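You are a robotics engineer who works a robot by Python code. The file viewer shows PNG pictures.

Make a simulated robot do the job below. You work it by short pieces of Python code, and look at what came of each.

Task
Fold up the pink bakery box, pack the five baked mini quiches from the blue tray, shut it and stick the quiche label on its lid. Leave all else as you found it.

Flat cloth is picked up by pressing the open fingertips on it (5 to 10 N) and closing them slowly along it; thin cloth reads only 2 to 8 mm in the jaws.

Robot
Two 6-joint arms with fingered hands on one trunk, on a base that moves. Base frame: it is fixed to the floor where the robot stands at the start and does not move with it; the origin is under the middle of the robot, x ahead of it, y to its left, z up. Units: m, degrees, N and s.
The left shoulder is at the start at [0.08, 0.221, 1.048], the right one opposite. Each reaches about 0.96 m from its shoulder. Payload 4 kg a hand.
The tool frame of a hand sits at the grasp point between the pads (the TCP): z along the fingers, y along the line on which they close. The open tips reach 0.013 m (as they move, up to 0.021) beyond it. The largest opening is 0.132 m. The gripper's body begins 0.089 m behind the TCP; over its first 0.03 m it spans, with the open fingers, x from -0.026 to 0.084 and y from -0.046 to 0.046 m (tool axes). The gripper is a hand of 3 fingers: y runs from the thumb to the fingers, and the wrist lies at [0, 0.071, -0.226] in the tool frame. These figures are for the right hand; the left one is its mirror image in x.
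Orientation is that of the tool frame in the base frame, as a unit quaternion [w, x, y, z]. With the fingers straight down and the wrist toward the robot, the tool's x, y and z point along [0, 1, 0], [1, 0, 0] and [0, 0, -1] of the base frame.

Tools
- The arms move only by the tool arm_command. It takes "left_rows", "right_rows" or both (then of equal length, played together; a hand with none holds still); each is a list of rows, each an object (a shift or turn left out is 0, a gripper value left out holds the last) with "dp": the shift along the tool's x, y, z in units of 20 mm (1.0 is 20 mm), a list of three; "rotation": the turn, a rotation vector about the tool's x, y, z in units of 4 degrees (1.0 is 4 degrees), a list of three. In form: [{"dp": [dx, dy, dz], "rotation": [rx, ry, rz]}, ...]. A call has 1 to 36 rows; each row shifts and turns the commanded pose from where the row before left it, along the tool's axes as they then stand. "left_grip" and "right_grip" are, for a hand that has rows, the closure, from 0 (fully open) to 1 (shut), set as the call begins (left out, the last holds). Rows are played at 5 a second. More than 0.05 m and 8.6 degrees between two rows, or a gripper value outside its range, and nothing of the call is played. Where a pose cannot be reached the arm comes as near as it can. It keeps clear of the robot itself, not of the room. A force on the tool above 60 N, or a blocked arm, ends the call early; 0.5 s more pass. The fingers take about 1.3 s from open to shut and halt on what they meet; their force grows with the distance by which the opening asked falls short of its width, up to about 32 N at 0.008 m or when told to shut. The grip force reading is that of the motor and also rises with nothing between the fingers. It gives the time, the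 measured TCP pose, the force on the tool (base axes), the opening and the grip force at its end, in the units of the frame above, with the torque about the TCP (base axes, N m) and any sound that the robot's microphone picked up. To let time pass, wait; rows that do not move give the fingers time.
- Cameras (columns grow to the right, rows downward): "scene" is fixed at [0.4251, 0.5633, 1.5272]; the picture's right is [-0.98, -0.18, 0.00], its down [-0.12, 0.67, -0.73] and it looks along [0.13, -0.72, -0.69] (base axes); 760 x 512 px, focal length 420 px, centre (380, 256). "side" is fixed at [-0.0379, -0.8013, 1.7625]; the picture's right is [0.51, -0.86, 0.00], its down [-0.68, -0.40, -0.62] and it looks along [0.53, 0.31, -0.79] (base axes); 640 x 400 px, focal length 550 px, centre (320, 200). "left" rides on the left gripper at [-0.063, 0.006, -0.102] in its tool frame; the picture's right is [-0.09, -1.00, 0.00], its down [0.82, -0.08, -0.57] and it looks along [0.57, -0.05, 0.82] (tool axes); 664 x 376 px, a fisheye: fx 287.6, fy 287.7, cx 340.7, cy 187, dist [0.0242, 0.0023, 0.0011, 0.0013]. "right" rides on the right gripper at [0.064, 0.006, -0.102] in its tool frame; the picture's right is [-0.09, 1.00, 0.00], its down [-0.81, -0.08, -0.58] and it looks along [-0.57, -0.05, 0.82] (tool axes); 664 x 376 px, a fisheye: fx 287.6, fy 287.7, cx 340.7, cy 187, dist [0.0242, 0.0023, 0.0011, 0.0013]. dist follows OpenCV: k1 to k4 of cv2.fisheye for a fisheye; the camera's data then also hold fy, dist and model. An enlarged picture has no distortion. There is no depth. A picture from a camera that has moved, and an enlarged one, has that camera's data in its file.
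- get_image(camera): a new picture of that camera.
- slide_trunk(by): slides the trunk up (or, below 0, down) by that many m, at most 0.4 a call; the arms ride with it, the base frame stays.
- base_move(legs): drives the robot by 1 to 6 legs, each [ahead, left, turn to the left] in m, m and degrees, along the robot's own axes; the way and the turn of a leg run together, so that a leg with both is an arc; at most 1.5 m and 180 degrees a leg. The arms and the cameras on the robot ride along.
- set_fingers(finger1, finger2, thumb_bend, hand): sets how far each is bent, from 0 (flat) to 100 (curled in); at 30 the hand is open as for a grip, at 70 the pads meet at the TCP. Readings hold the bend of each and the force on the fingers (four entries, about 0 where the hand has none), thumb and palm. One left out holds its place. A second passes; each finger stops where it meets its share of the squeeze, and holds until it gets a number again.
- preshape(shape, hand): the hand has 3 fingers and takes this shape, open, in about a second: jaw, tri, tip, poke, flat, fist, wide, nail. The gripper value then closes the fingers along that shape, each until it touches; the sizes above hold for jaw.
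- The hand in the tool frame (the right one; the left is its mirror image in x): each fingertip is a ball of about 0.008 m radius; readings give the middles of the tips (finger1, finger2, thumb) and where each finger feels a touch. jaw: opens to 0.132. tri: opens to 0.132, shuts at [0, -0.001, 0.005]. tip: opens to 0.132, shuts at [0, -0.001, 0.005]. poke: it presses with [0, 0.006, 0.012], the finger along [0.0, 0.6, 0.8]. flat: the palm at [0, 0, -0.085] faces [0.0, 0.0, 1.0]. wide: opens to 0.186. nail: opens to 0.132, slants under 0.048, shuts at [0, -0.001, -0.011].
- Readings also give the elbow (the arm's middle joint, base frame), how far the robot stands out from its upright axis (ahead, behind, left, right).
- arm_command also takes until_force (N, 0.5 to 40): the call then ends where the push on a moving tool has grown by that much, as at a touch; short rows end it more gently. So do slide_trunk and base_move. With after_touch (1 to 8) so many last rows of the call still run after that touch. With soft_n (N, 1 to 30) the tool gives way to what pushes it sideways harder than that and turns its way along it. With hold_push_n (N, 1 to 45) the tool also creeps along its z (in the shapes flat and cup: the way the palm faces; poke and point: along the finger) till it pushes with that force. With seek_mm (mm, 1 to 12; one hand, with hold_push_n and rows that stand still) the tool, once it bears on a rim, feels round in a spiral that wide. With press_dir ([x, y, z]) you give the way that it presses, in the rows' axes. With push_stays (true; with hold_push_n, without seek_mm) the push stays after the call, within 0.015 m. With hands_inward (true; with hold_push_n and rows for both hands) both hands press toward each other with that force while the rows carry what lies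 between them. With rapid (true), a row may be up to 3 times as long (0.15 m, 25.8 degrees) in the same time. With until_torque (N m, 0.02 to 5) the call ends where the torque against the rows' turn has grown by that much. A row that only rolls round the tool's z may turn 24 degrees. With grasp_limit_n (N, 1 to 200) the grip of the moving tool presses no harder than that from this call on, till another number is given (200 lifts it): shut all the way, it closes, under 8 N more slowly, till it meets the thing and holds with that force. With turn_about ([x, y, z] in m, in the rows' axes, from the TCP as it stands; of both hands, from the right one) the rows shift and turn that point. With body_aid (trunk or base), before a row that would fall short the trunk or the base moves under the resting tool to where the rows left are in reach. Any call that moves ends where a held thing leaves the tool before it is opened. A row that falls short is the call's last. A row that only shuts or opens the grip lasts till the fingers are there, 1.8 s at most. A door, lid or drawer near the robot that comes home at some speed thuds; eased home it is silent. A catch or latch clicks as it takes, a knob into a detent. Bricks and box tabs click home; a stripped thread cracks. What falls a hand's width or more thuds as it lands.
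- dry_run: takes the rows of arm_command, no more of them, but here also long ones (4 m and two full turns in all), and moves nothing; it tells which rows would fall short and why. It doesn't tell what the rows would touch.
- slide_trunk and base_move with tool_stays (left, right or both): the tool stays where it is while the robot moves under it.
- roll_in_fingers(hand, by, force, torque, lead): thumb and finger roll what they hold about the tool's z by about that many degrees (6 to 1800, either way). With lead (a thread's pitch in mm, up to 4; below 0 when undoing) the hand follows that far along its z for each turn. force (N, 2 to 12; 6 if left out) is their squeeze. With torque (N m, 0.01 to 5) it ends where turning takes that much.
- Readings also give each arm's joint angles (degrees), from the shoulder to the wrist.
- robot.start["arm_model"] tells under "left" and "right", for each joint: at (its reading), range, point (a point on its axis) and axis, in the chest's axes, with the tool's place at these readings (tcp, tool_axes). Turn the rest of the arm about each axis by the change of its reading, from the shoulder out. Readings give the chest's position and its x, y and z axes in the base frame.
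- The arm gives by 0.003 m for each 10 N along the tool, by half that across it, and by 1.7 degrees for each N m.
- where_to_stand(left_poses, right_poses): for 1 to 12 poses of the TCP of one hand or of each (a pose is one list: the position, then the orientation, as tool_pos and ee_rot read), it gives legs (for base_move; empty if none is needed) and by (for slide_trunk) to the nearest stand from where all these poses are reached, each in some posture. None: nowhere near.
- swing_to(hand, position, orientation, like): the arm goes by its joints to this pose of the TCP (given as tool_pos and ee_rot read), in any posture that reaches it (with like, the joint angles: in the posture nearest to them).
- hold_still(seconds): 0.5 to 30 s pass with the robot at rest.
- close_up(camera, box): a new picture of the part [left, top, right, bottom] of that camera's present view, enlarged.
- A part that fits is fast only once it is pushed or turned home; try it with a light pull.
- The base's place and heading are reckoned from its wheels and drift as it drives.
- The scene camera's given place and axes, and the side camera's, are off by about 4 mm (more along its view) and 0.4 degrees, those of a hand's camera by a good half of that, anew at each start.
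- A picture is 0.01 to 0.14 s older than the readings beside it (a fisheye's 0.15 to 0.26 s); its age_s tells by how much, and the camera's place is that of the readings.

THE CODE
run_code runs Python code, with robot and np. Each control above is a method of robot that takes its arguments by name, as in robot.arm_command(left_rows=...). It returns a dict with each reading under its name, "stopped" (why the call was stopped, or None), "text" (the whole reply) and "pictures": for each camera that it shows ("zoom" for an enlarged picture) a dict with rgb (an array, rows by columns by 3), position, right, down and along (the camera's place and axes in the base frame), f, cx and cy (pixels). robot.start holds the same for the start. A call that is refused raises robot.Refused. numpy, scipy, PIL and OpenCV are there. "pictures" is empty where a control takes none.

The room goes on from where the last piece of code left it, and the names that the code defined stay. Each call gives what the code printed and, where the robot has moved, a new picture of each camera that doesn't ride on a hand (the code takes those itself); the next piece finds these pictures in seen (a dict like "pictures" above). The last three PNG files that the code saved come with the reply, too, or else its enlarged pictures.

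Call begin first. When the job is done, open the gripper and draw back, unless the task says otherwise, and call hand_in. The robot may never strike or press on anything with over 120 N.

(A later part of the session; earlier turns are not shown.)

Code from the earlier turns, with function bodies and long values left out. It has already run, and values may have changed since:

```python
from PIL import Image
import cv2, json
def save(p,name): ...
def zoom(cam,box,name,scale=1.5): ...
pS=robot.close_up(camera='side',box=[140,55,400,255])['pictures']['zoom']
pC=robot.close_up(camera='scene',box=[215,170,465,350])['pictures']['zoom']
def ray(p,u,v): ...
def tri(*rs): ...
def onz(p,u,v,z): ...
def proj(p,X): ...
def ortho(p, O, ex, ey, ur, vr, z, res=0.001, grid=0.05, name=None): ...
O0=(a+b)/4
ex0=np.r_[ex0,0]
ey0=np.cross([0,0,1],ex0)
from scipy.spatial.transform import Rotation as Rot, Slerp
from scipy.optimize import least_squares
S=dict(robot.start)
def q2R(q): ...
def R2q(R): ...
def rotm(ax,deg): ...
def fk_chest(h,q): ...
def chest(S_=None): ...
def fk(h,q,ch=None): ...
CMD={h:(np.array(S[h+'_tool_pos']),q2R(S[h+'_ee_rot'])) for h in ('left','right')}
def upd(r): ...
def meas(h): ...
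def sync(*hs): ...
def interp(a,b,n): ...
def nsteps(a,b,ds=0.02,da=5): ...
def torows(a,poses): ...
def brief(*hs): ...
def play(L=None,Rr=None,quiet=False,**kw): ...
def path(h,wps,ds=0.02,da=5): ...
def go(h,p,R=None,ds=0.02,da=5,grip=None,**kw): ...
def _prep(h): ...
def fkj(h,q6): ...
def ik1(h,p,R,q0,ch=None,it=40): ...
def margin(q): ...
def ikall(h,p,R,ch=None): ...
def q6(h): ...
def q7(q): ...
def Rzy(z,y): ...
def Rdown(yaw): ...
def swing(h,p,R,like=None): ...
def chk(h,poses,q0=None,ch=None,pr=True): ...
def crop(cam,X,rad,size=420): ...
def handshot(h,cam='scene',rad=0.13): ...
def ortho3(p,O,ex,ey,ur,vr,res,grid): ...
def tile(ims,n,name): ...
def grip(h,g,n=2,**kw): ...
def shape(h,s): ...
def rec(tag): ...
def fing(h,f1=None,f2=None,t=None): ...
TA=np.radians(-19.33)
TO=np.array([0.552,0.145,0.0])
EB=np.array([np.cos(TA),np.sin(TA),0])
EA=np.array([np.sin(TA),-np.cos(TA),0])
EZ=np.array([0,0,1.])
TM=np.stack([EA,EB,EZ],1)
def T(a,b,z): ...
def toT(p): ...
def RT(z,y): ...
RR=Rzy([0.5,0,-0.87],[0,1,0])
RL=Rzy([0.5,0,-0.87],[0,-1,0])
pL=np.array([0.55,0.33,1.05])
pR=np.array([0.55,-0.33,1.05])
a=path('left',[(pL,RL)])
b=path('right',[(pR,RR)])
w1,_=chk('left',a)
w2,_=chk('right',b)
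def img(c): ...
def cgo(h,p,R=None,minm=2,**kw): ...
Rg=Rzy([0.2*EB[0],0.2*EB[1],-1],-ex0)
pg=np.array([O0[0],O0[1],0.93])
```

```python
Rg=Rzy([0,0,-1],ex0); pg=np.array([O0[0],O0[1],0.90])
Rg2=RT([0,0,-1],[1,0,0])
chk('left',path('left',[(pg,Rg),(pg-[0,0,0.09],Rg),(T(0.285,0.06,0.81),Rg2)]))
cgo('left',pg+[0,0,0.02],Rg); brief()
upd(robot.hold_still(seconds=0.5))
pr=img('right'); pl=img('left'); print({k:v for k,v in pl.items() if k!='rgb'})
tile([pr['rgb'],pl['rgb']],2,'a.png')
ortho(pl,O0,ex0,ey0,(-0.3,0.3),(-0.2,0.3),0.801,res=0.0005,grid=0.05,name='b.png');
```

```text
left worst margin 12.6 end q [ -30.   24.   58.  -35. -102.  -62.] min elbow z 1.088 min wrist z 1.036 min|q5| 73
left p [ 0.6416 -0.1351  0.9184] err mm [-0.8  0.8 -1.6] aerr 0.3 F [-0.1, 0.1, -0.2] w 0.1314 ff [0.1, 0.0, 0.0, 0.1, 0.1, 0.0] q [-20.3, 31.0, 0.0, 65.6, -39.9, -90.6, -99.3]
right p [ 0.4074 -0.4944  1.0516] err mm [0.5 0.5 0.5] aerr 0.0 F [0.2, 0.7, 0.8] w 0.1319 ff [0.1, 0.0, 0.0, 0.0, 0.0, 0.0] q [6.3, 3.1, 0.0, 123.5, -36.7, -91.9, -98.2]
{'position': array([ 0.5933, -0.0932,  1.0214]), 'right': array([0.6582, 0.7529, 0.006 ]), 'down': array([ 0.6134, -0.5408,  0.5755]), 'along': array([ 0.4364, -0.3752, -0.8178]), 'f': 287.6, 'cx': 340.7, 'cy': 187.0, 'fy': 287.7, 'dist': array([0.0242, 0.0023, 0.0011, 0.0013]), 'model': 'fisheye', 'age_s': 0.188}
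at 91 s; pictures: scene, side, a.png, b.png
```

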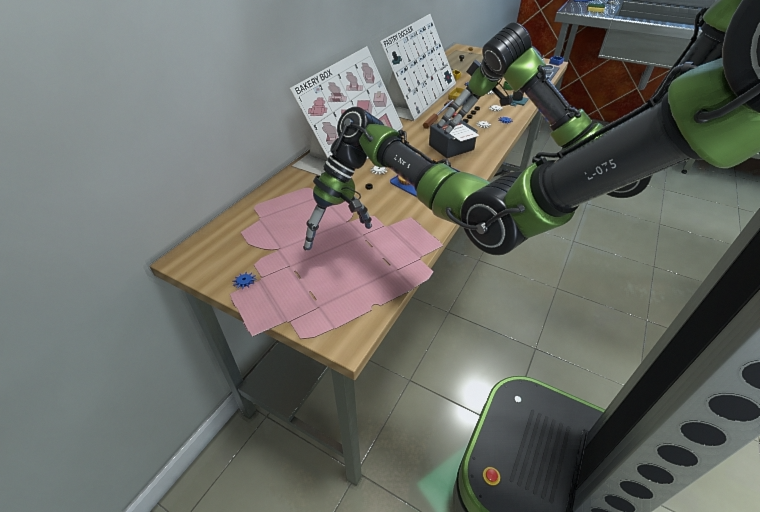

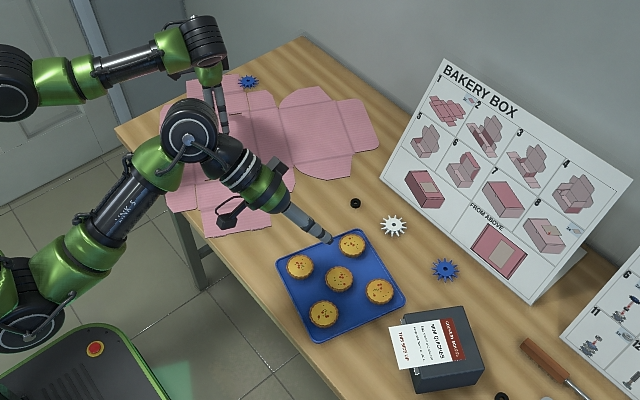

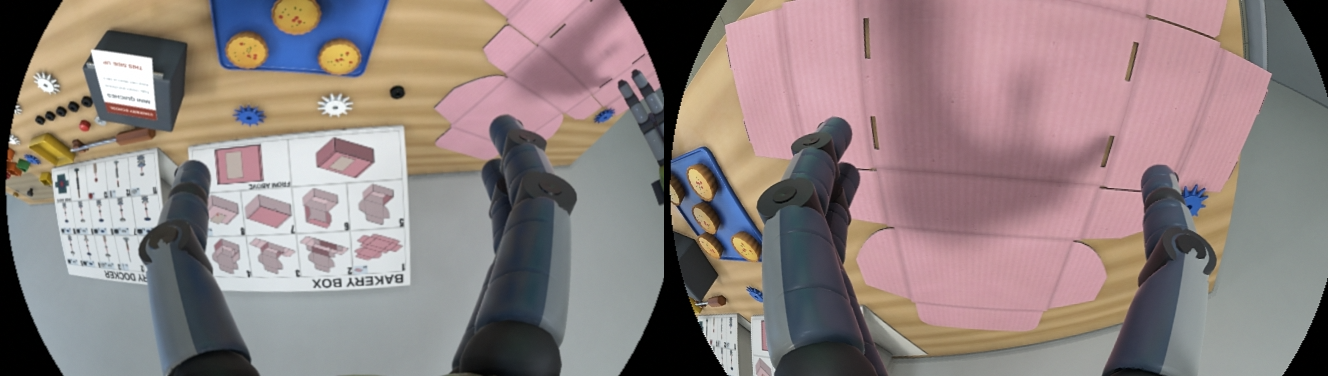

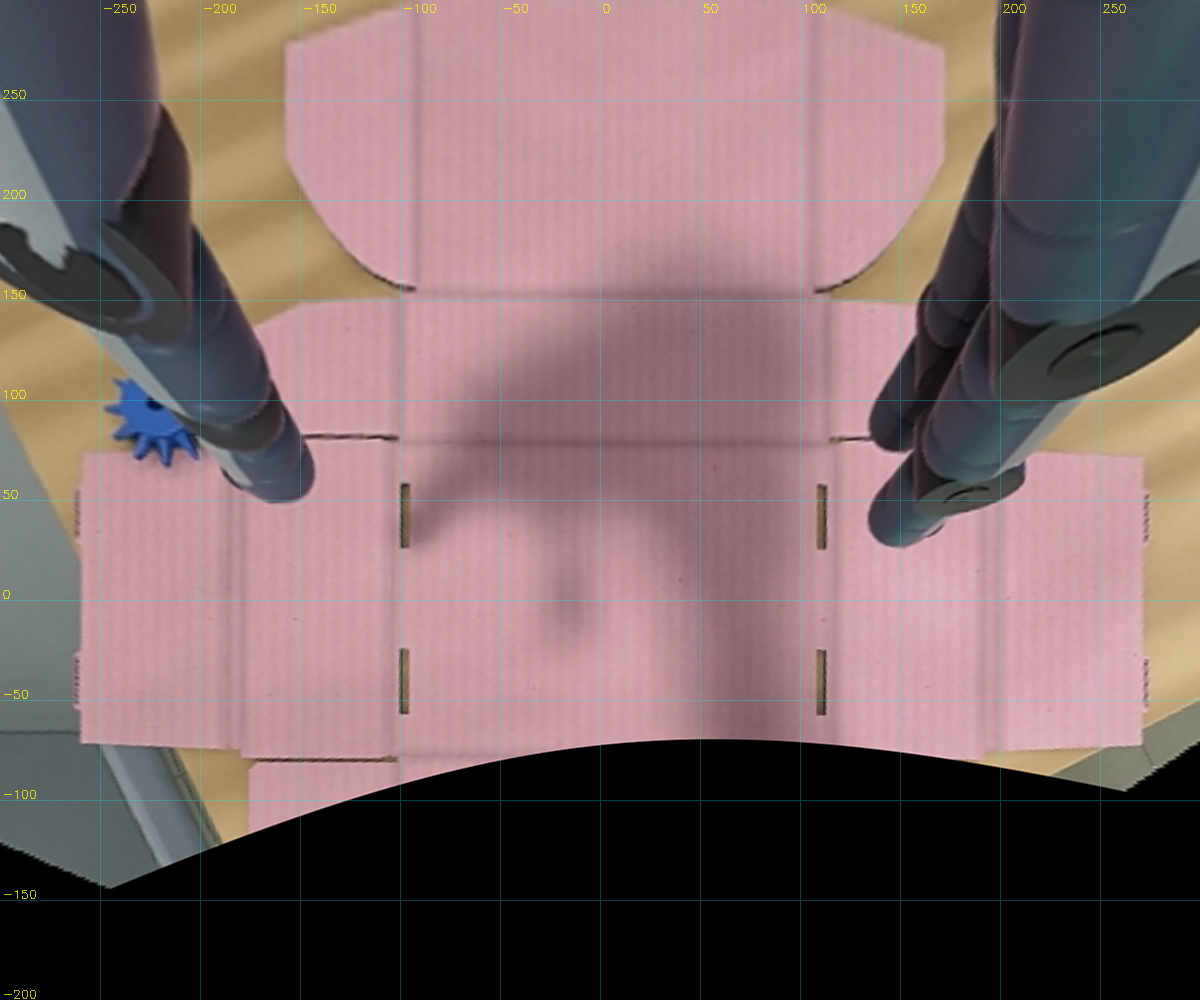

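```python
def pinkmask(im):
    im=im.astype(float); r,g,b=im[...,0],im[...,1],im[...,2]
    return (r>1.12*g)&(b>0.97*g)&(r>70)
def slotpix(p,X,ex,ey,show=None):
    res=0.00025; im=ortho3(p,X,ex,ey,(-0.016,0.016),(-0.03,0.03),res,0)
    f=im.astype(float); s=f[...,2]   # blue channel: slot is darker
    bg=cv2.medianBlur(im[...,2].copy(),61).astype(float)
    m=(s<0.80*bg).astype(np.uint8)
    n,lab,st,ce=cv2.connectedComponentsWithStats(m); best=None
    for i in range(1,n):
        w,h=st[i,2]*res,st[i,3]*res
        if 0.027<h<0.038 and w<0.010 and st[i,0]>0 and st[i,1]>0 and st[i,0]+st[i,2]<m.shape[1] and st[i,1]+st[i,3]<m.shape[0]: best=i
    if show is not None: show.append(im)
    if best is None: return None
    P=np.array(X)+(-0.016+ce[best][0]*res)*np.array(ex)+(0.03-ce[best][1]*res)*np.array(ey)
    return proj(p,P)[0]
SL=[np.array([O0[0],O0[1],0.804])+ex0*(u+0.005)+ey0*v for u,v in((-0.102,-0.0405),(-0.102,0.0405),(0.102,-0.0405),(0.102,0.0405))]
OBS=[]
def look(h):
    upd(robot.hold_still(seconds=0.5)); p=img(h); o=[slotpix(p,X,ex0,ey0) for X in SL]; OBS.append((h,p,o)); print(h,[None if x is None else np.round(x,1) for x in o])
look('left')
c0=np.array([O0[0],O0[1],0])
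views=[(c0-0.05*ey0+[0,0,0.99],Rg),(c0-0.07*ey0+[0,0,0.90],Rg@rotm([0,1,0],10)),(c0-0.04*ey0+[0,0,0.93],rotm(EZ,30)@Rg),(c0-0.03*ey0+0.02*ex0+[0,0,0.92],rotm(EZ,-35)@Rg),(c0-0.03*ey0+[0,0,0.90],rotm(ey0,25)@Rg),(c0-0.04*ey0+[0,0,0.90],rotm(ex0,25)@Rg),(c0-0.02*ey0+[0,0,0.93],rotm(EZ,-75)@Rg)]
for p,R in views:
    try: cgo('left',p,R); look('left')
    except RuntimeError as e: print(e)
```

```text
left [array([467.5,  61.3]), array([443.2, 151.5]), array([202.2,  38. ]), array([210.2, 132.8])]
left [array([430.8,  94.6]), array([414.5, 161.4]), array([234.4,  77.8]), array([238.8, 147. ])]
left [array([459.4, 131. ]), array([429.5, 200.6]), array([199.5, 109. ]), array([217.5, 183.4])]
left [array([425.8, 151.5]), array([370.6, 208.4]), array([224.2,  19.5]), array([186.3, 102.1])]
left [array([472.5,  18.8]), array([501.1, 106.9]), array([244.6, 135.3]), array([297.5, 201.7])]
left [array([398.3,  83.4]), array([382.5, 168.3]), array([117.8, 109.9]), None]
left [array([483.6,  70.3]), array([443.6, 142.3]), array([185.3,  44.7]), array([212.1, 123.4])]
left worst margin -7.0 end q [ -13.   19.   86.   -1.  -65. -179.] min elbow z 1.083 min wrist z 1.107 min|q5| 62
margin
at 107 s; pictures: scene, side
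```

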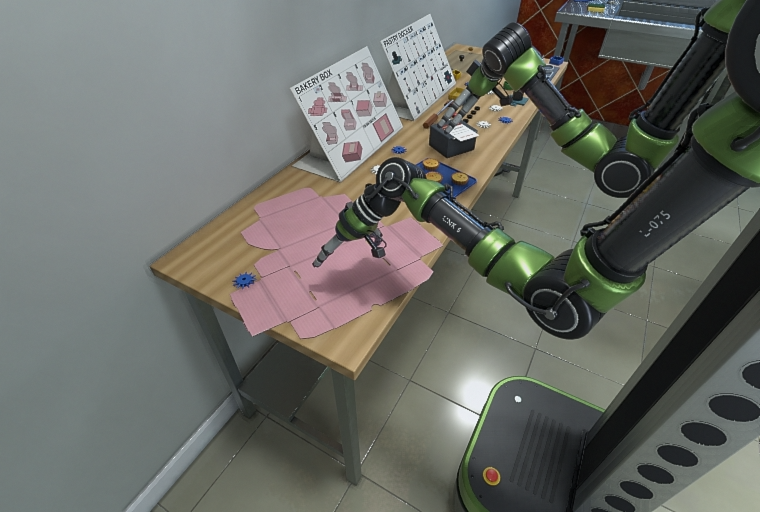

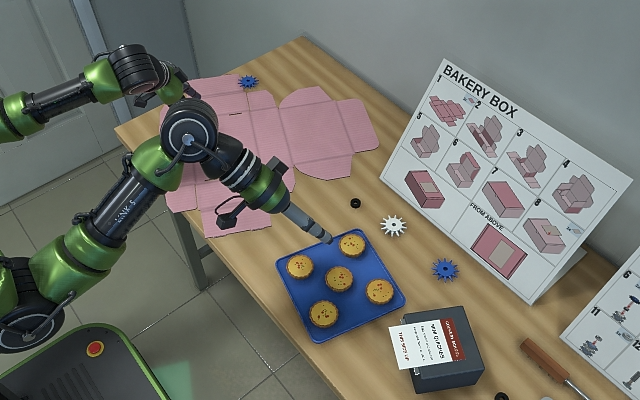

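```python
def corr(p,c):
    q=dict(p); M=np.stack([p['right'],p['down'],p['along']],1); U,_,Vt=np.linalg.svd(M); M=U@Vt
    q['position']=np.array(p['position'])+M@c[:3]; M=M@Rot.from_rotvec(c[3:6]).as_matrix()
    q['right'],q['down'],q['along']=M.T; return q
def slots(x):
    e=np.array([np.cos(x[3]),np.sin(x[3]),0]); f=np.cross(EZ,e)
    return [x[:3]+e*u*x[4]+f*v*x[5] for u,v in((-1,-1),(-1,1),(1,-1),(1,1))]
def res(x):
    Xs=slots(x); r=[]
    for h,p,o in OBS:
        q=corr(p,x[6:12] if h=='left' else x[12:18])
        for X,uv in zip(Xs,o):
            if uv is not None: r+=list((proj(q,X)[0]-uv)/0.7)
    return np.r_[r,x[6:18]/np.tile([.002,.002,.003,.004,.004,.004],2)]
x0=np.r_[O0,0.804,np.arctan2(ex0[1],ex0[0]),0.102,0.0405,np.zeros(12)]
so=least_squares(res,x0,x_scale=0.001); print(so.x,np.degrees(so.x[3]),np.sqrt(np.mean(so.fun**2)))
cgo('left',np.array([O0[0],O0[1],0.83]),Rg)
r=go('left',np.array([O0[0],O0[1],0.805]),ds=0.002,until_force=2.5); print(r['text'])
```

```text
[ 0.6378 -0.14    0.8042 -2.3828  0.1016  0.0403  0.0003 -0.0013  0.0028 -0.0004  0.0041 -0.0035  0.      0.      0.      0.      0.      0.    ] -136.52278750843507 0.8502751390769744
STOPPED: stopped in row 9 (left hand): the force on the tool changed by as much as was asked; the commanded pose now lies on the row's line, as far along as the tool got
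clock: 111.3
left_tool_pos: [0.6409, -0.1358, 0.8158]
left_ee_rot: [-0.001, 0.919, -0.395, -0.004]
left_wrist_force: [0.3, 0.3, 1.9]
left_torque: [0.04, 0.05, -0.01]
left_width: 0.1314
left_grip_force: 0.0
left_shape: jaw
left_bend: [30.0, 30.0, 27.0]
left_finger forces: [0.4, 0.2, 0.0, 0.1, 0.9, 0.0]
left_fingertips: [[-0.0122, 0.0747, 0.0047], [0.0125, 0.0741, 0.0049], [0.0001, -0.0754, 0.0039]]
left_touch: [[-0.0116, 0.0749, 0.012], [0.012, 0.0737, 0.0114], [0.0003, -0.0751, 0.0113]]
left_joint angles: [-20.2, 35.6, 0.0, 40.2, -41.4, -74.9, -85.9]
left_elbow: [0.3402, 0.0228, 1.164]
right_tool_pos: [0.4067, -0.4953, 1.0515]
right_ee_rot: [0.254, 0.164, 0.952, -0.044]
right_wrist_force: [-0.4, -0.9, -0.2]
right_torque: [0.03, 0.01, -0.02]
right_width: 0.1319
right_grip_force: 0.1
right_shape: jaw
right_bend: [30.0, 30.0, 30.0]
right_finger forces: [0.0, 0.1, 0.1, 0.1, 0.0, 0.0]
right_fingertips: [[0.0124, 0.0743, 0.0046], [-0.0118, 0.0748, 0.0039], [0.0007, -0.0754, 0.0044]]
right_joint angles: [6.3, 3.1, 0.0, 123.5, -36.7, -91.9, -98.2]
right_elbow: [0.0531, -0.2612, 1.0751]
left joints allow a turn about the tool's z of: [70.0, -20.0]
trunk travel left (down, up): [-0.699, 0.141]
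robot x, y, heading: [0.0007, -0.0031, -19.5]
stands out: [0.698, 0.29, 0.312, 0.418]
chest position: [0.0044, -0.0022, 1.4461]
chest axes: [[0.9429, -0.3331, -0.0026], [0.3331, 0.9429, 0.0006], [0.0023, -0.0015, 1.0]]
stopped in row 9 (left hand): the force on the tool changed by as much as was asked; the commanded pose now lies on the row's line, as far along as the tool got
at 111 s; pictures: scene, side
```

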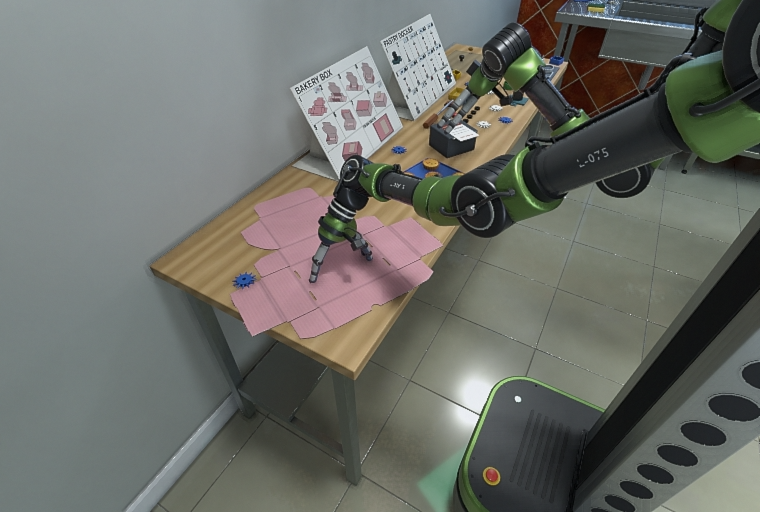

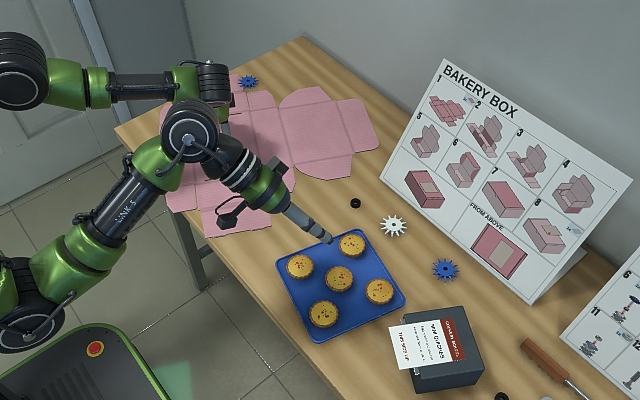

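```python
CAL={'left':so.x[6:12].copy(),'right':np.zeros(6),'scene':np.zeros(6),'side':np.zeros(6)}
TO=np.array([0.5475,0.141,0.0])
ZT=0.8015; TH=0.0027
def mir(pts): return [(-u,v) for u,v in pts][::-1]
# name: (parent, hinge point(u,v), hinge axis (u,v) (positive angle folds up), polygon) in mm, flat
PAN={}
PAN['base']=(None,None,None,[(-108,-76.3),(108,-76.3),(108,76.3),(-108,76.3)])
PAN['F']=('base',(0,-76.3),(-1,0),[(-104.5,-76.3),(-104.5,-149.7),(104.5,-149.7),(104.5,-76.3)])
PAN['B']=('base',(0,76.3),(1,0),[(-104.5,76.3),(104.5,76.3),(104.5,149.7),(-104.5,149.7)])
ear=[(104.5,79.5),(174,79.5),(177,82.5),(177,132),(153,143.5),(104.5,147.5)]
PAN['eBR']=('B',(104.5,0),(0,-1),ear); PAN['eBL']=('B',(-104.5,0),(0,1),mir(ear))
earf=[(u,-v) for u,v in ear]
PAN['eFR']=('F',(104.5,0),(0,-1),earf); PAN['eFL']=('F',(-104.5,0),(0,1),mir(earf))
for s,n in((1,'R'),(-1,'L')):
    f=(lambda p:p) if s>0 else mir
    PAN['S'+n]=('base',(s*108,0),(0,-s),f([(108,-77.5),(182,-77.5),(182,77.5),(108,77.5)]))
    PAN['T'+n]=('S'+n,(s*182,0),(0,-s),f([(182,-73.5),(189,-73.5),(189,73.5),(182,73.5)]))
    PAN['I'+n]=('T'+n,(s*189,0),(0,-s),f([(189,-73.5),(259.5,-70.5),(259.5,-54),(263,-53),(263,-28),(259.5,-27),(259.5,27),(263,28),(263,53),(259.5,54),(259.5,70.5),(189,73.5)]))
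PAN['lid']=('B',(0,149.7),(1,0),[(-97,149.7),(97,149.7),(97,298),(-97,298)])
fl=[(97,152.5),(108,154),(120,161),(133,173),(147,192),(161,215),(161,270),(97,292)]
PAN['dR']=('lid',(96,0),(0,-1),fl); PAN['dL']=('lid',(-96,0),(0,1),mir(fl))
PAN['tuck']=('lid',(0,298),(1,0),[(-93,298),(93,298),(93,345),(91,354),(86,361),(79,365),(71,366),(-71,366),(-79,365),(-86,361),(-91,354),(-93,345)])
BOX=dict(a=0,b=0,yaw=0,tilt=0,ang={k:0.0 for k in PAN if k!='base'})
t=toT([0.6378,-0.14,0]); BOX.update(a=t[0],b=t[1],yaw=-136.52-np.degrees(np.arctan2(EA[1],EA[0]))); print(BOX)
def boxframe(B=None):
    B=B or BOX; return T(B['a'],B['b'],ZT+TH/2+B.get('dz',0)),TM@rotm([0,0,1],B['yaw'])@rotm([1,0,0],B['tilt'])@rotm([0,1,0],B.get('roll',0))
def frames(B=None):
    B=B or BOX; F={'base':boxframe(B)}
    for k,(par,hp,ax,poly) in PAN.items():
        if par is None: continue
        t,R=F[par]; h=np.array([hp[0],hp[1],0])/1000; Ri=rotm([ax[0],ax[1],0],B['ang'][k])
        F[k]=(t+R@(h-Ri@h),R@Ri)
    return F
def ppt(k,u,v,w=0,B=None):
    t,R=frames(B)[k]; return t+R@np.array([u,v,w])/1000
def polys(B=None,w=0):
    F=frames(B); return {k:F[k][0]+np.c_[np.array(PAN[k][3]),np.full(len(PAN[k][3]),w)]/1000@F[k][1].T for k in PAN}
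OBJ={'gear':(0.085,0.358,0.030),'spacer':(0.570,0.301,0.012),'tray':(0.589,0.079,0.012),'card':(0.555,0.396,0.005)}
def objclear(B):
    out={}
    for n,(a,b,r) in OBJ.items():
        d=9
        for k,P in polys(B).items():
            Q=np.array([toT(x)[:2] for x in P],np.float32)*1000
            d=min(d,-cv2.pointPolygonTest(Q.reshape(-1,1,2),(a*1000,b*1000),True)/1000-r)
        out[n]=round(d*1000)
    return out
import copy
def BX(**k):
    B=copy.deepcopy(BOX)
    for a,v in k.items():
        if a in B['ang']: B['ang'][a]=v
        else: B[a]=v
    return B
y0=BOX['yaw']; k0=np.array([BOX['a'],BOX['b'],y0]); k1=k0+[0.0,-0.035,0]; k2=np.array([0.25,0.105,y0*0.6]); k3=np.array([0.292,0.088,0])
for A_,B_ in((k0,k1),(k1,k2),(k2,k3)):
    for t in np.linspace(0,1,4):
        k=A_*(1-t)+B_*t; print(k,objclear(BX(a=k[0],b=k[1],yaw=k[2])))
```

```text
{'a': np.float64(0.235269332652493), 'b': np.float64(0.17822298143968587), 'yaw': np.float64(-27.189999999999998), 'tilt': 0, 'ang': {'F': 0.0, 'B': 0.0, 'eBR': 0.0, 'eBL': 0.0, 'eFR': 0.0, 'eFL': 0.0, 'SR': 0.0, 'TR': 0.0, 'IR': 0.0, 'SL': 0.0, 'TL': 0.0, 'IL': 0.0, 'lid': 0.0, 'dR': 0.0, 'dL': 0.0, 'tuck': 0.0}}
[  0.2353   0.1782 -27.19  ] {'gear': -11, 'spacer': 69, 'tray': 87, 'card': 69}
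[  0.2353   0.1666 -27.19  ] {'gear': -1, 'spacer': 63, 'tray': 84, 'card': 77}
[  0.2353   0.1549 -27.19  ] {'gear': 10, 'spacer': 59, 'tray': 81, 'card': 78}
[  0.2353   0.1432 -27.19  ] {'gear': 21, 'spacer': 57, 'tray': 79, 'card': 75}
[  0.2353   0.1432 -27.19  ] {'gear': 21, 'spacer': 57, 'tray': 79, 'card': 75}
[  0.2402   0.1305 -23.5647] {'gear': 28, 'spacer': 63, 'tray': 72, 'card': 88}
[  0.2451   0.1177 -19.9393] {'gear': 38, 'spacer': 71, 'tray': 66, 'card': 99}
[  0.25    0.105 -16.314] {'gear': 41, 'spacer': 79, 'tray': 60, 'card': 102}
[  0.25    0.105 -16.314] {'gear': 41, 'spacer': 79, 'tray': 60, 'card': 102}
[  0.264    0.0993 -10.876 ] {'gear': 34, 'spacer': 89, 'tray': 48, 'card': 98}
[ 0.278   0.0937 -5.438 ] {'gear': 26, 'spacer': 98, 'tray': 38, 'card': 98}
[0.292 0.088 0.   ] {'gear': 16, 'spacer': 105, 'tray': 26, 'card': 104}
at 111 s; pictures: none, as the robot has not moved
```

```python
def carry(h,ks,B0,ds=0.005,da=1.5):
    t0,R0=boxframe(B0); p,R=CMD[h]; lp=R0.T@(p-t0); lR=R0.T@R; wps=[]
    for k in ks:
        t,Rb=boxframe(BX(a=k[0],b=k[1],yaw=k[2])); wps.append((t+Rb@lp,Rb@lR))
    return path(h,wps,ds,da)
r=play(L=[CMD['left']]*5,hold_push_n=7); brief('left'); sync('left')
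r=play(L=carry('left',[k1],BOX),hold_push_n=7); brief('left'); print(r['text'][-300:]); sync('left')
BOX.update(a=k1[0],b=k1[1],yaw=k1[2])
def overlay(p,B=None,scale=1,col=(0,255,0),w=0):
    im=np.ascontiguousarray(cv2.resize(p['rgb'],None,fx=scale,fy=scale,interpolation=cv2.INTER_CUBIC))
    for k,P in polys(B,w).items():
        Q=np.vstack([np.linspace(P[i],P[(i+1)%len(P)],8) for i in range(len(P))])
        if ((Q-p['position'])@p['along']).min()<0.01: continue
        uv=(proj(p,Q)+0.5)*scale-0.5
        cv2.polylines(im,[np.round(uv*16).astype(np.int32)],True,col,1,cv2.LINE_AA,4)
    return im
def zc(cam,box): 
    p=robot.close_up(camera=cam,box=box)['pictures']['zoom']; return corr(p,CAL[cam])
def hc(h): return corr(img(h),CAL[h])
Image.fromarray(overlay(zc('scene',[215,170,465,350]),scale=1.5)).save('a.png')
```

```text
left p [ 0.6411 -0.1359  0.8143] err mm [ 0.2 -0.1 -1.5] aerr 0.4 F [-1.1, 1.7, 6.1] w 0.1312 ff [3.3, 1.0, 0.1, 0.0, 2.3, 0.1] q [-20.1, 35.9, 0.0, 39.4, -41.3, -74.4, -85.8]
left p [ 0.6097 -0.1254  0.8143] err mm [ 1.6 -1.1  0. ] aerr 0.3 F [1.7, -1.7, 7.1] w 0.1313 ff [1.7, 2.6, 0.1, 0.1, 3.1, 0.0] q [-21.4, 27.7, 0.0, 53.4, -40.5, -79.4, -88.4]
bout the tool's z of: [70.0, -40.0]
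trunk travel left (down, up): [-0.699, 0.141]
robot x, y, heading: [0.0007, -0.0031, -19.5]
stands out: [0.664, 0.29, 0.313, 0.418]
chest position: [0.0027, -0.0026, 1.4465]
chest axes: [[0.9429, -0.3332, -0.0021], [0.3332, 0.9429, 0.0007], [0.0018, -0.0014, 1.0]]
at 115 s; pictures: scene, side, a.png
```

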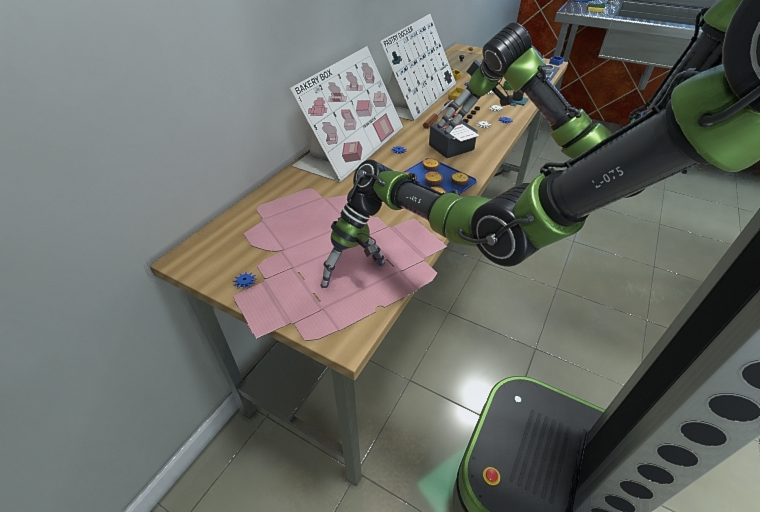

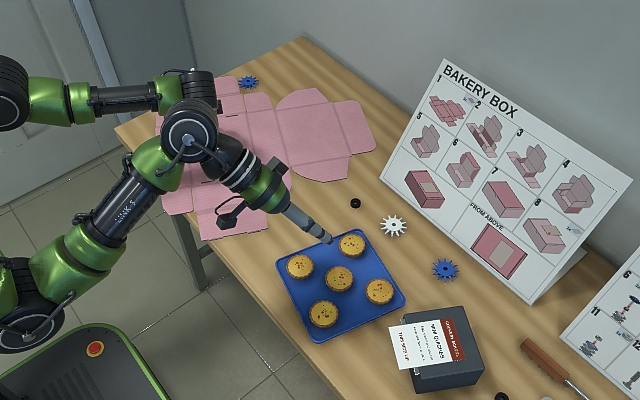

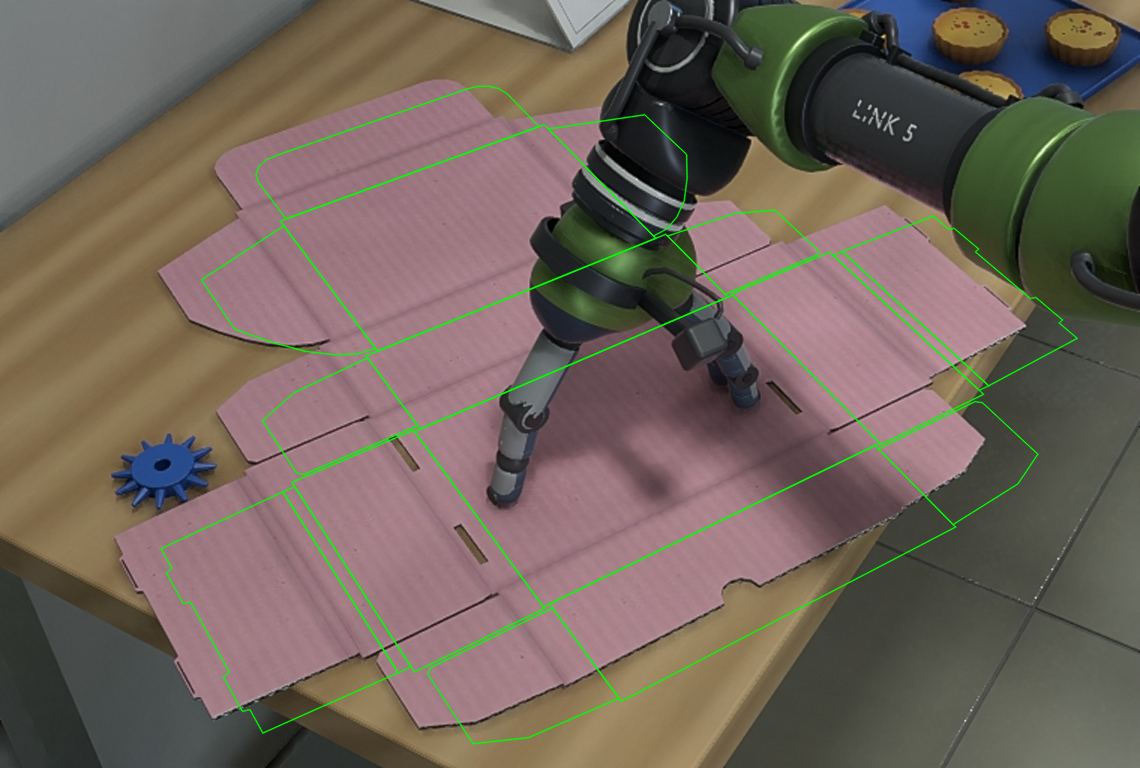

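```python
from scipy.ndimage import map_coordinates, gaussian_filter
def pinkness(im):
    f=im.astype(float)+8; r,g,b=f[...,0],f[...,1],f[...,2]
    return gaussian_filter(np.minimum((r-g)/(r+g),(b-0.86*g)/(b+g)*1.0),0.7)
def edge_samples(step=6,only=None):
    out=[]
    for k,(par,hp,ax,poly) in PAN.items():
        if only and k not in only: continue
        P=np.array(poly,float)
        for i in range(len(P)):
            a,b=P[i],P[(i+1)%len(P)]; L=np.linalg.norm(b-a); n=int(L//step)
            for j in range(n):
                t=(j+0.5)/n; out.append((k,a+(b-a)*t,(b-a)/L))
    return out
def visible_sil(p,B,ES,sr):
    F=frames(B); H,W=p['rgb'].shape[:2]; mask=np.zeros((H,W),np.uint8); side={}
    for k in PAN:
        t,R=F[k]; side[k]=np.sign((p['position']-t-R@np.r_[np.mean(PAN[k][3],0)/1000,0])@R[:,2])
        P=t+np.c_[np.array(PAN[k][3]),np.full(len(PAN[k][3]),side[k]*TH*500)]/1000@R.T
        Q=np.vstack([np.linspace(P[i],P[(i+1)%len(P)],8) for i in range(len(P))])
        if ((Q-p['position'])@p['along']).min()<0.005: continue
        cv2.fillPoly(mask,[np.round(proj(p,Q)*16).astype(np.int32)],1,8,4)
    L=np.array([[e[1][0],e[1][1],side[e[0]]*TH*500] for e in ES])/1000; D=np.array([[e[2][0],e[2][1],0] for e in ES])
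    X=np.array([F[e[0]][0]+F[e[0]][1]@l for e,l in zip(ES,L)]); X2=np.array([x+F[e[0]][1]@d*0.001 for e,x,d in zip(ES,X,D)])
    uv=proj(p,X); tg=proj(p,X2)-uv; tg/=np.linalg.norm(tg,axis=1,keepdims=True)+1e-9; nn=np.c_[tg[:,1],-tg[:,0]]
    ok=(uv[:,0]>sr+2)&(uv[:,0]<W-sr-3)&(uv[:,1]>sr+2)&(uv[:,1]<H-sr-3)&((X-p['position'])@p['along']>0.01)
    def m(q): return map_coordinates(mask,[q[:,1],q[:,0]],order=0,mode='nearest')
    a1,a2=m(uv+3*nn)|m(uv+sr*nn),m(uv-3*nn)|m(uv-sr*nn); ok&=(a1!=a2); nn[a1==1]*=-1
    pk=pinkness(p['rgb']); ss=np.arange(-sr,sr+0.01,0.5); out=[]
    for i in np.where(ok)[0]:
        q=uv[i]+ss[:,None]*nn[i]; v=map_coordinates(pk,[q[:,1],q[:,0]],order=1); th=0.035
        c=np.where((v[:-1]>th)&(v[1:]<=th))[0]
        if len(c)==0: continue
        j=c[np.argmin(np.abs(ss[c]))]
        if v[max(0,j-5)]<0.05: continue
        g=map_coordinates(p['rgb'][...,2].astype(float),[q[:,1],q[:,0]],order=1); dg=np.abs(np.gradient(g)); lo,hi=max(0,j-5),min(len(ss),j+4); jj=lo+np.argmax(dg[lo:hi])
        out.append((ES[i][0],L[i],uv[i]+ss[jj]*nn[i],nn[i]))
    return out
def setp(B,keys,x):
    B=copy.deepcopy(B)
    for k,v in zip(keys,x):
        if k in B['ang']: B['ang'][k]=v
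        elif k in('a','b','dz'): B[k]=v/1000
        else: B[k]=v
    return B
def getp(B,keys): return np.array([B['ang'][k] if k in B['ang'] else B.get(k,0)*(1000 if k in('a','b','dz') else 1) for k in keys],float)
def eres(p,B,M):
    F=frames(B); X=np.array([F[k][0]+F[k][1]@l for k,l,_,_ in M]); return np.sum((proj(p,X)-np.array([m[2] for m in M]))*np.array([m[3] for m in M]),1)
def fit(pics,keys,B=None,srs=(20,10,5,4),only=None,pr=True):
    B=B or BOX; ES=edge_samples(only=only)
    for sr in srs:
        Ms=[visible_sil(p,B,ES,sr) for p in pics]; x0=getp(B,keys)
        f=lambda x:np.concatenate([eres(p,setp(B,keys,x),M) for p,M in zip(pics,Ms) if M]+[(x-x0)*0.03])
        so=least_squares(f,x0,loss='cauchy',f_scale=max(0.8,sr/6),diff_step=None,max_nfev=15); B=setp(B,keys,so.x)
    if pr: print('fit',{k:round(float(v),1) for k,v in zip(keys,so.x)},'n',[len(M) for M in Ms],'med %.2f'%np.median(np.abs(so.fun)))
    return B
B00=BX(a=k0[0],b=k0[1],yaw=k0[2]); ES=edge_samples()
for cam,p in(('scene',pC),('side',pS)):
    c=np.zeros(6)
    for sr in(14,7,4):
        M=visible_sil(corr(p,c),B00,ES,sr)
        so=least_squares(lambda c:np.r_[eres(corr(p,c),B00,M)/2,c/np.array([.006,.006,.008,.007,.007,.007])],c,loss='soft_l1',x_scale=0.001); c=so.x
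    CAL[cam]=c; print(cam,c,len(M),np.median(np.abs(so.fun))*2)
print(S['left_fingertips'],S.get('left_touch'))
pc=zc('scene',[215,170,465,350]); ps_=zc('side',[140,55,400,255])
BOX=fit([pc,ps_],['a','b','yaw'],BX(b=0.165))
tile([overlay(corr(pC,CAL['scene']),B00,w=1.3),overlay(corr(pS,CAL['side']),B00,w=1.3),overlay(pc,w=1.3),overlay(ps_,w=1.3)],2,'a.png')
```

```text
scene [ 0.002  -0.005  -0.0016 -0.0022  0.0052  0.0021] 317 0.47273186202479567
side [ 0.0029  0.0032  0.0008  0.0028 -0.0003 -0.0018] 316 0.08123306709032646
[[-0.0121, 0.074, 0.0048], [0.0125, 0.0741, 0.0049], [0.0001, -0.0754, 0.0039]] [[-0.0125, 0.0742, 0.0121], [0.0115, 0.0736, 0.0117], [0.0001, -0.0749, 0.0106]]
fit {'a': 235.4, 'b': 167.9, 'yaw': -27.1} n [290, 239] med 0.49
at 115 s; pictures: a.png
```

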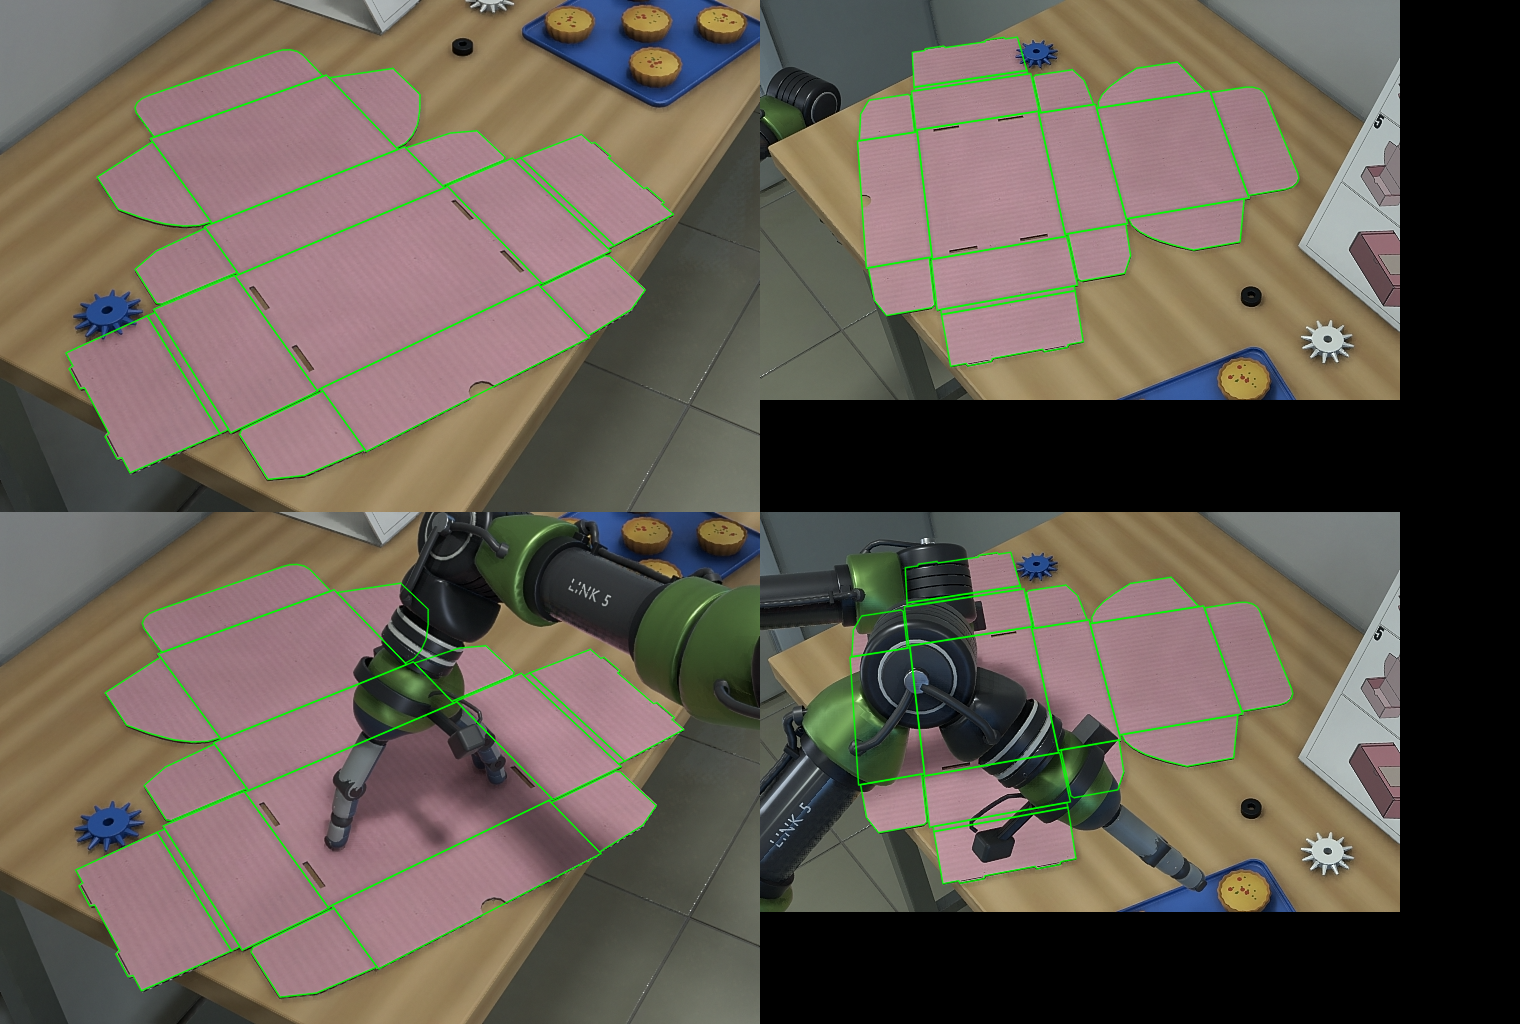

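```python
def views(): return zc('scene',[215,150,495,360]),zc('side',[120,50,400,280])
r=play(L=[CMD['left']]*6,hold_push_n=14); brief('left'); sync('left')
p0=meas('left')[0]
r=play(L=path('left',[(CMD['left'][0]-0.022*EB+0.005*EA,None)],ds=0.003)+[(CMD['left'][0]-0.022*EB+0.005*EA,CMD['left'][1])]*3,hold_push_n=14); brief('left'); print(r['text'][-200:]); sync('left')
print(TM.T@(meas('left')[0]-p0),TM.T@S['left_wrist_force'],S['left_fingertips'],S.get('left_touch'))
V=views(); BOX=fit(V,['a','b','yaw'],BX(b=BOX['b']-0.01))
tile([overlay(v,w=1.3) for v in V],2,'a.png')
```

```text
left p [ 0.6098 -0.1254  0.814 ] err mm [ 0.1  0.  -0.3] aerr 0.1 F [1.3, -1.2, 13.9] w 0.132 ff [3.5, 4.5, 0.0, 0.1, 6.0, 0.0] q [-21.3, 27.9, 0.0, 52.9, -40.4, -79.1, -88.4]
left p [ 0.5895 -0.123   0.8145] err mm [ 2.1 -0.2  0.5] aerr 0.2 F [5.3, -0.6, 13.3] w 0.1319 ff [3.0, 5.6, 0.0, 0.1, 5.4, 0.0] q [-22.7, 24.1, 0.0, 59.1, -40.3, -81.7, -88.6]
ng: [0.0008, -0.0031, -19.5]
stands out: [0.644, 0.29, 0.314, 0.418]
chest position: [0.001, -0.0014, 1.4465]
chest axes: [[0.9429, -0.3331, -0.0018], [0.3331, 0.9429, 0.0006], [0.0015, -0.0012, 1.0]]
[ 0.0045 -0.02    0.0005] [-1.1882  5.1998 13.3   ] [[-0.0121, 0.074, 0.0048], [0.0117, 0.0737, 0.006], [0.0001, -0.0754, 0.0039]] [[-0.0119, 0.0743, 0.0108], [0.0111, 0.0742, 0.0113], [0.0, -0.0752, 0.0106]]
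fit {'a': 238.3, 'b': 157.2, 'yaw': -27.3} n [292, 233] med 0.49
at 119 s; pictures: scene, side, a.png
```

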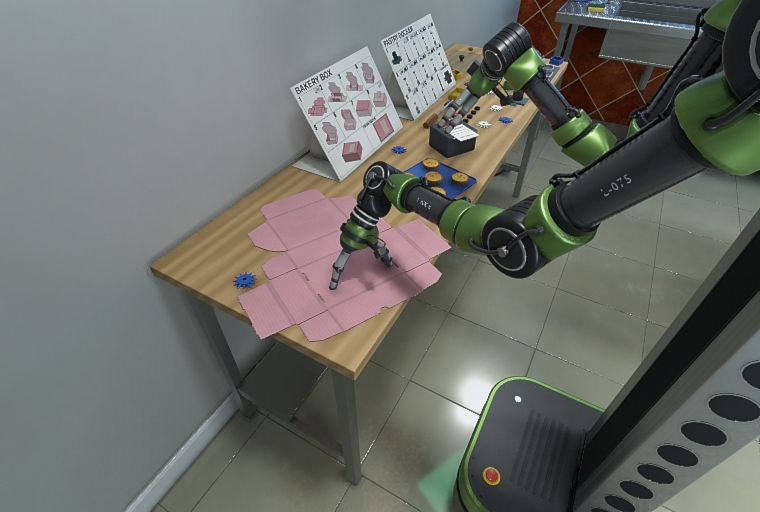

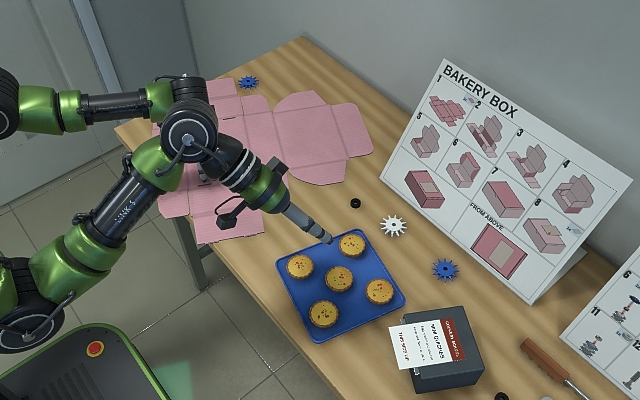

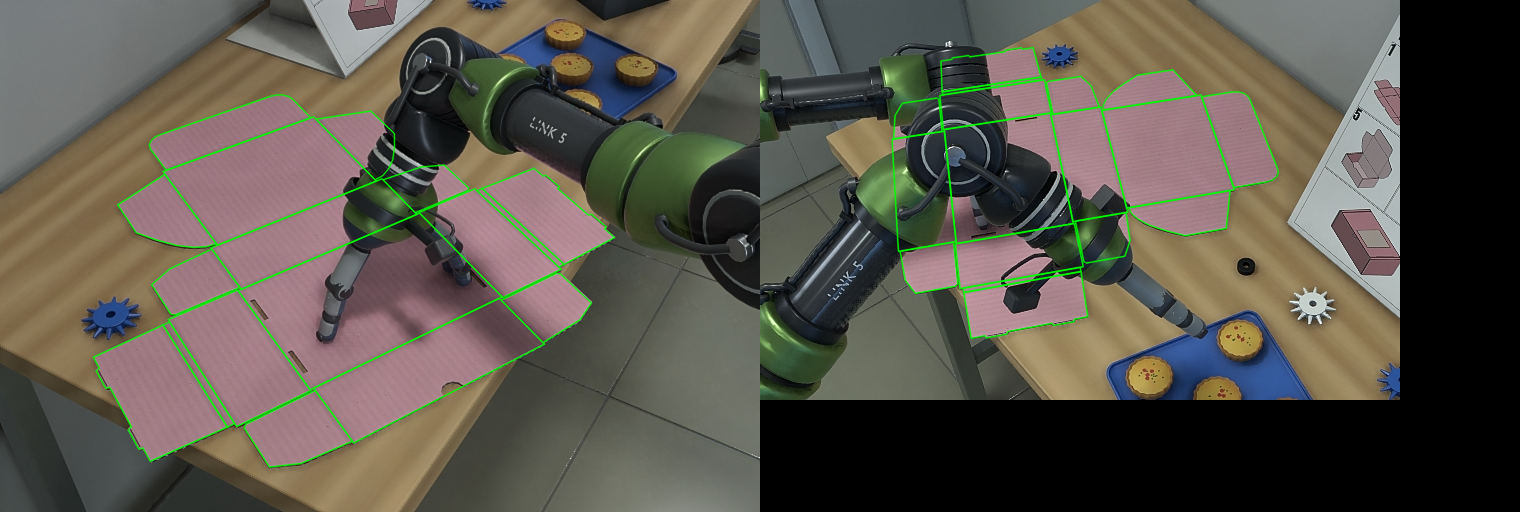

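```python
def press(h,F,zs=None,n=6,stay=False):
    p,R=CMD[h]; key='L' if h=='left' else 'Rr'
    r=play(**{key:path(h,[(p-[0,0,0.02],R)],ds=0.003)},until_force=2.5)
    kw=dict(hold_push_n=F,press_dir=[float(x) for x in R.T@[0,0,-1]])
    if stay: kw['push_stays']=True
    r=play(**{key:[CMD[h]]*n},**kw); CMD[h]=(meas(h)[0],R); return r
def stroke(k,gain=1.7,h='left',F=14):
    cur=np.array([BOX['a'],BOX['b'],BOX['yaw']]); d=np.array(k)-cur
    go(h,CMD[h][0]+[0,0,0.012])
    c=T(cur[0],cur[1]+0.015,0)-0.5*(gain-1)*(TM@[d[0],d[1],0]); R=rotm(EZ,cur[2]-0.5*(gain-1)*d[2])@RT([0,0,-1],[1,0,0])
    cgo(h,c+[0,0,0.825],R); press(h,F)
    p,R=CMD[h]; t0,R0=boxframe(); t1,R1=boxframe(BX(a=k[0],b=k[1],yaw=k[2])); dp=t1+R1@R0.T@(p-t0)-p
    ps=path(h,[(p+gain*dp,rotm(EZ,gain*d[2])@R)],ds=0.004,da=1.2); assert chk(h,ps,pr=False)[0]>2
    play(L=ps,hold_push_n=F); sync(h)
    V=views(); B=fit(V,['a','b','yaw'],BX(a=k[0],b=k[1],yaw=k[2]),srs=(30,20,10,5,4)); BOX.update(B); print(objclear(BOX)); return V
V=stroke([0.243,0.135,-21]); V=stroke([0.252,0.113,-14])
tile([overlay(v,w=1.3) for v in V],2,'a.png')
```

```text
STOPPED: stopped in row 3 (left hand): the force on the tool changed by as much as was asked; the commanded pose now lies on the row's line, as far along as the tool got
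fit {'a': 239.6, 'b': 152.0, 'yaw': -26.9} n [288, 234] med 0.49
{'gear': 12, 'spacer': 55, 'tray': 76, 'card': 75}
STOPPED: stopped in row 3 (left hand): the force on the tool changed by as much as was asked; the commanded pose now lies on the row's line, as far along as the tool got
fit {'a': 243.9, 'b': 138.5, 'yaw': -24.7} n [291, 229] med 0.48
{'gear': 29, 'spacer': 57, 'tray': 69, 'card': 79}
at 135 s; pictures: scene, side, a.png
```

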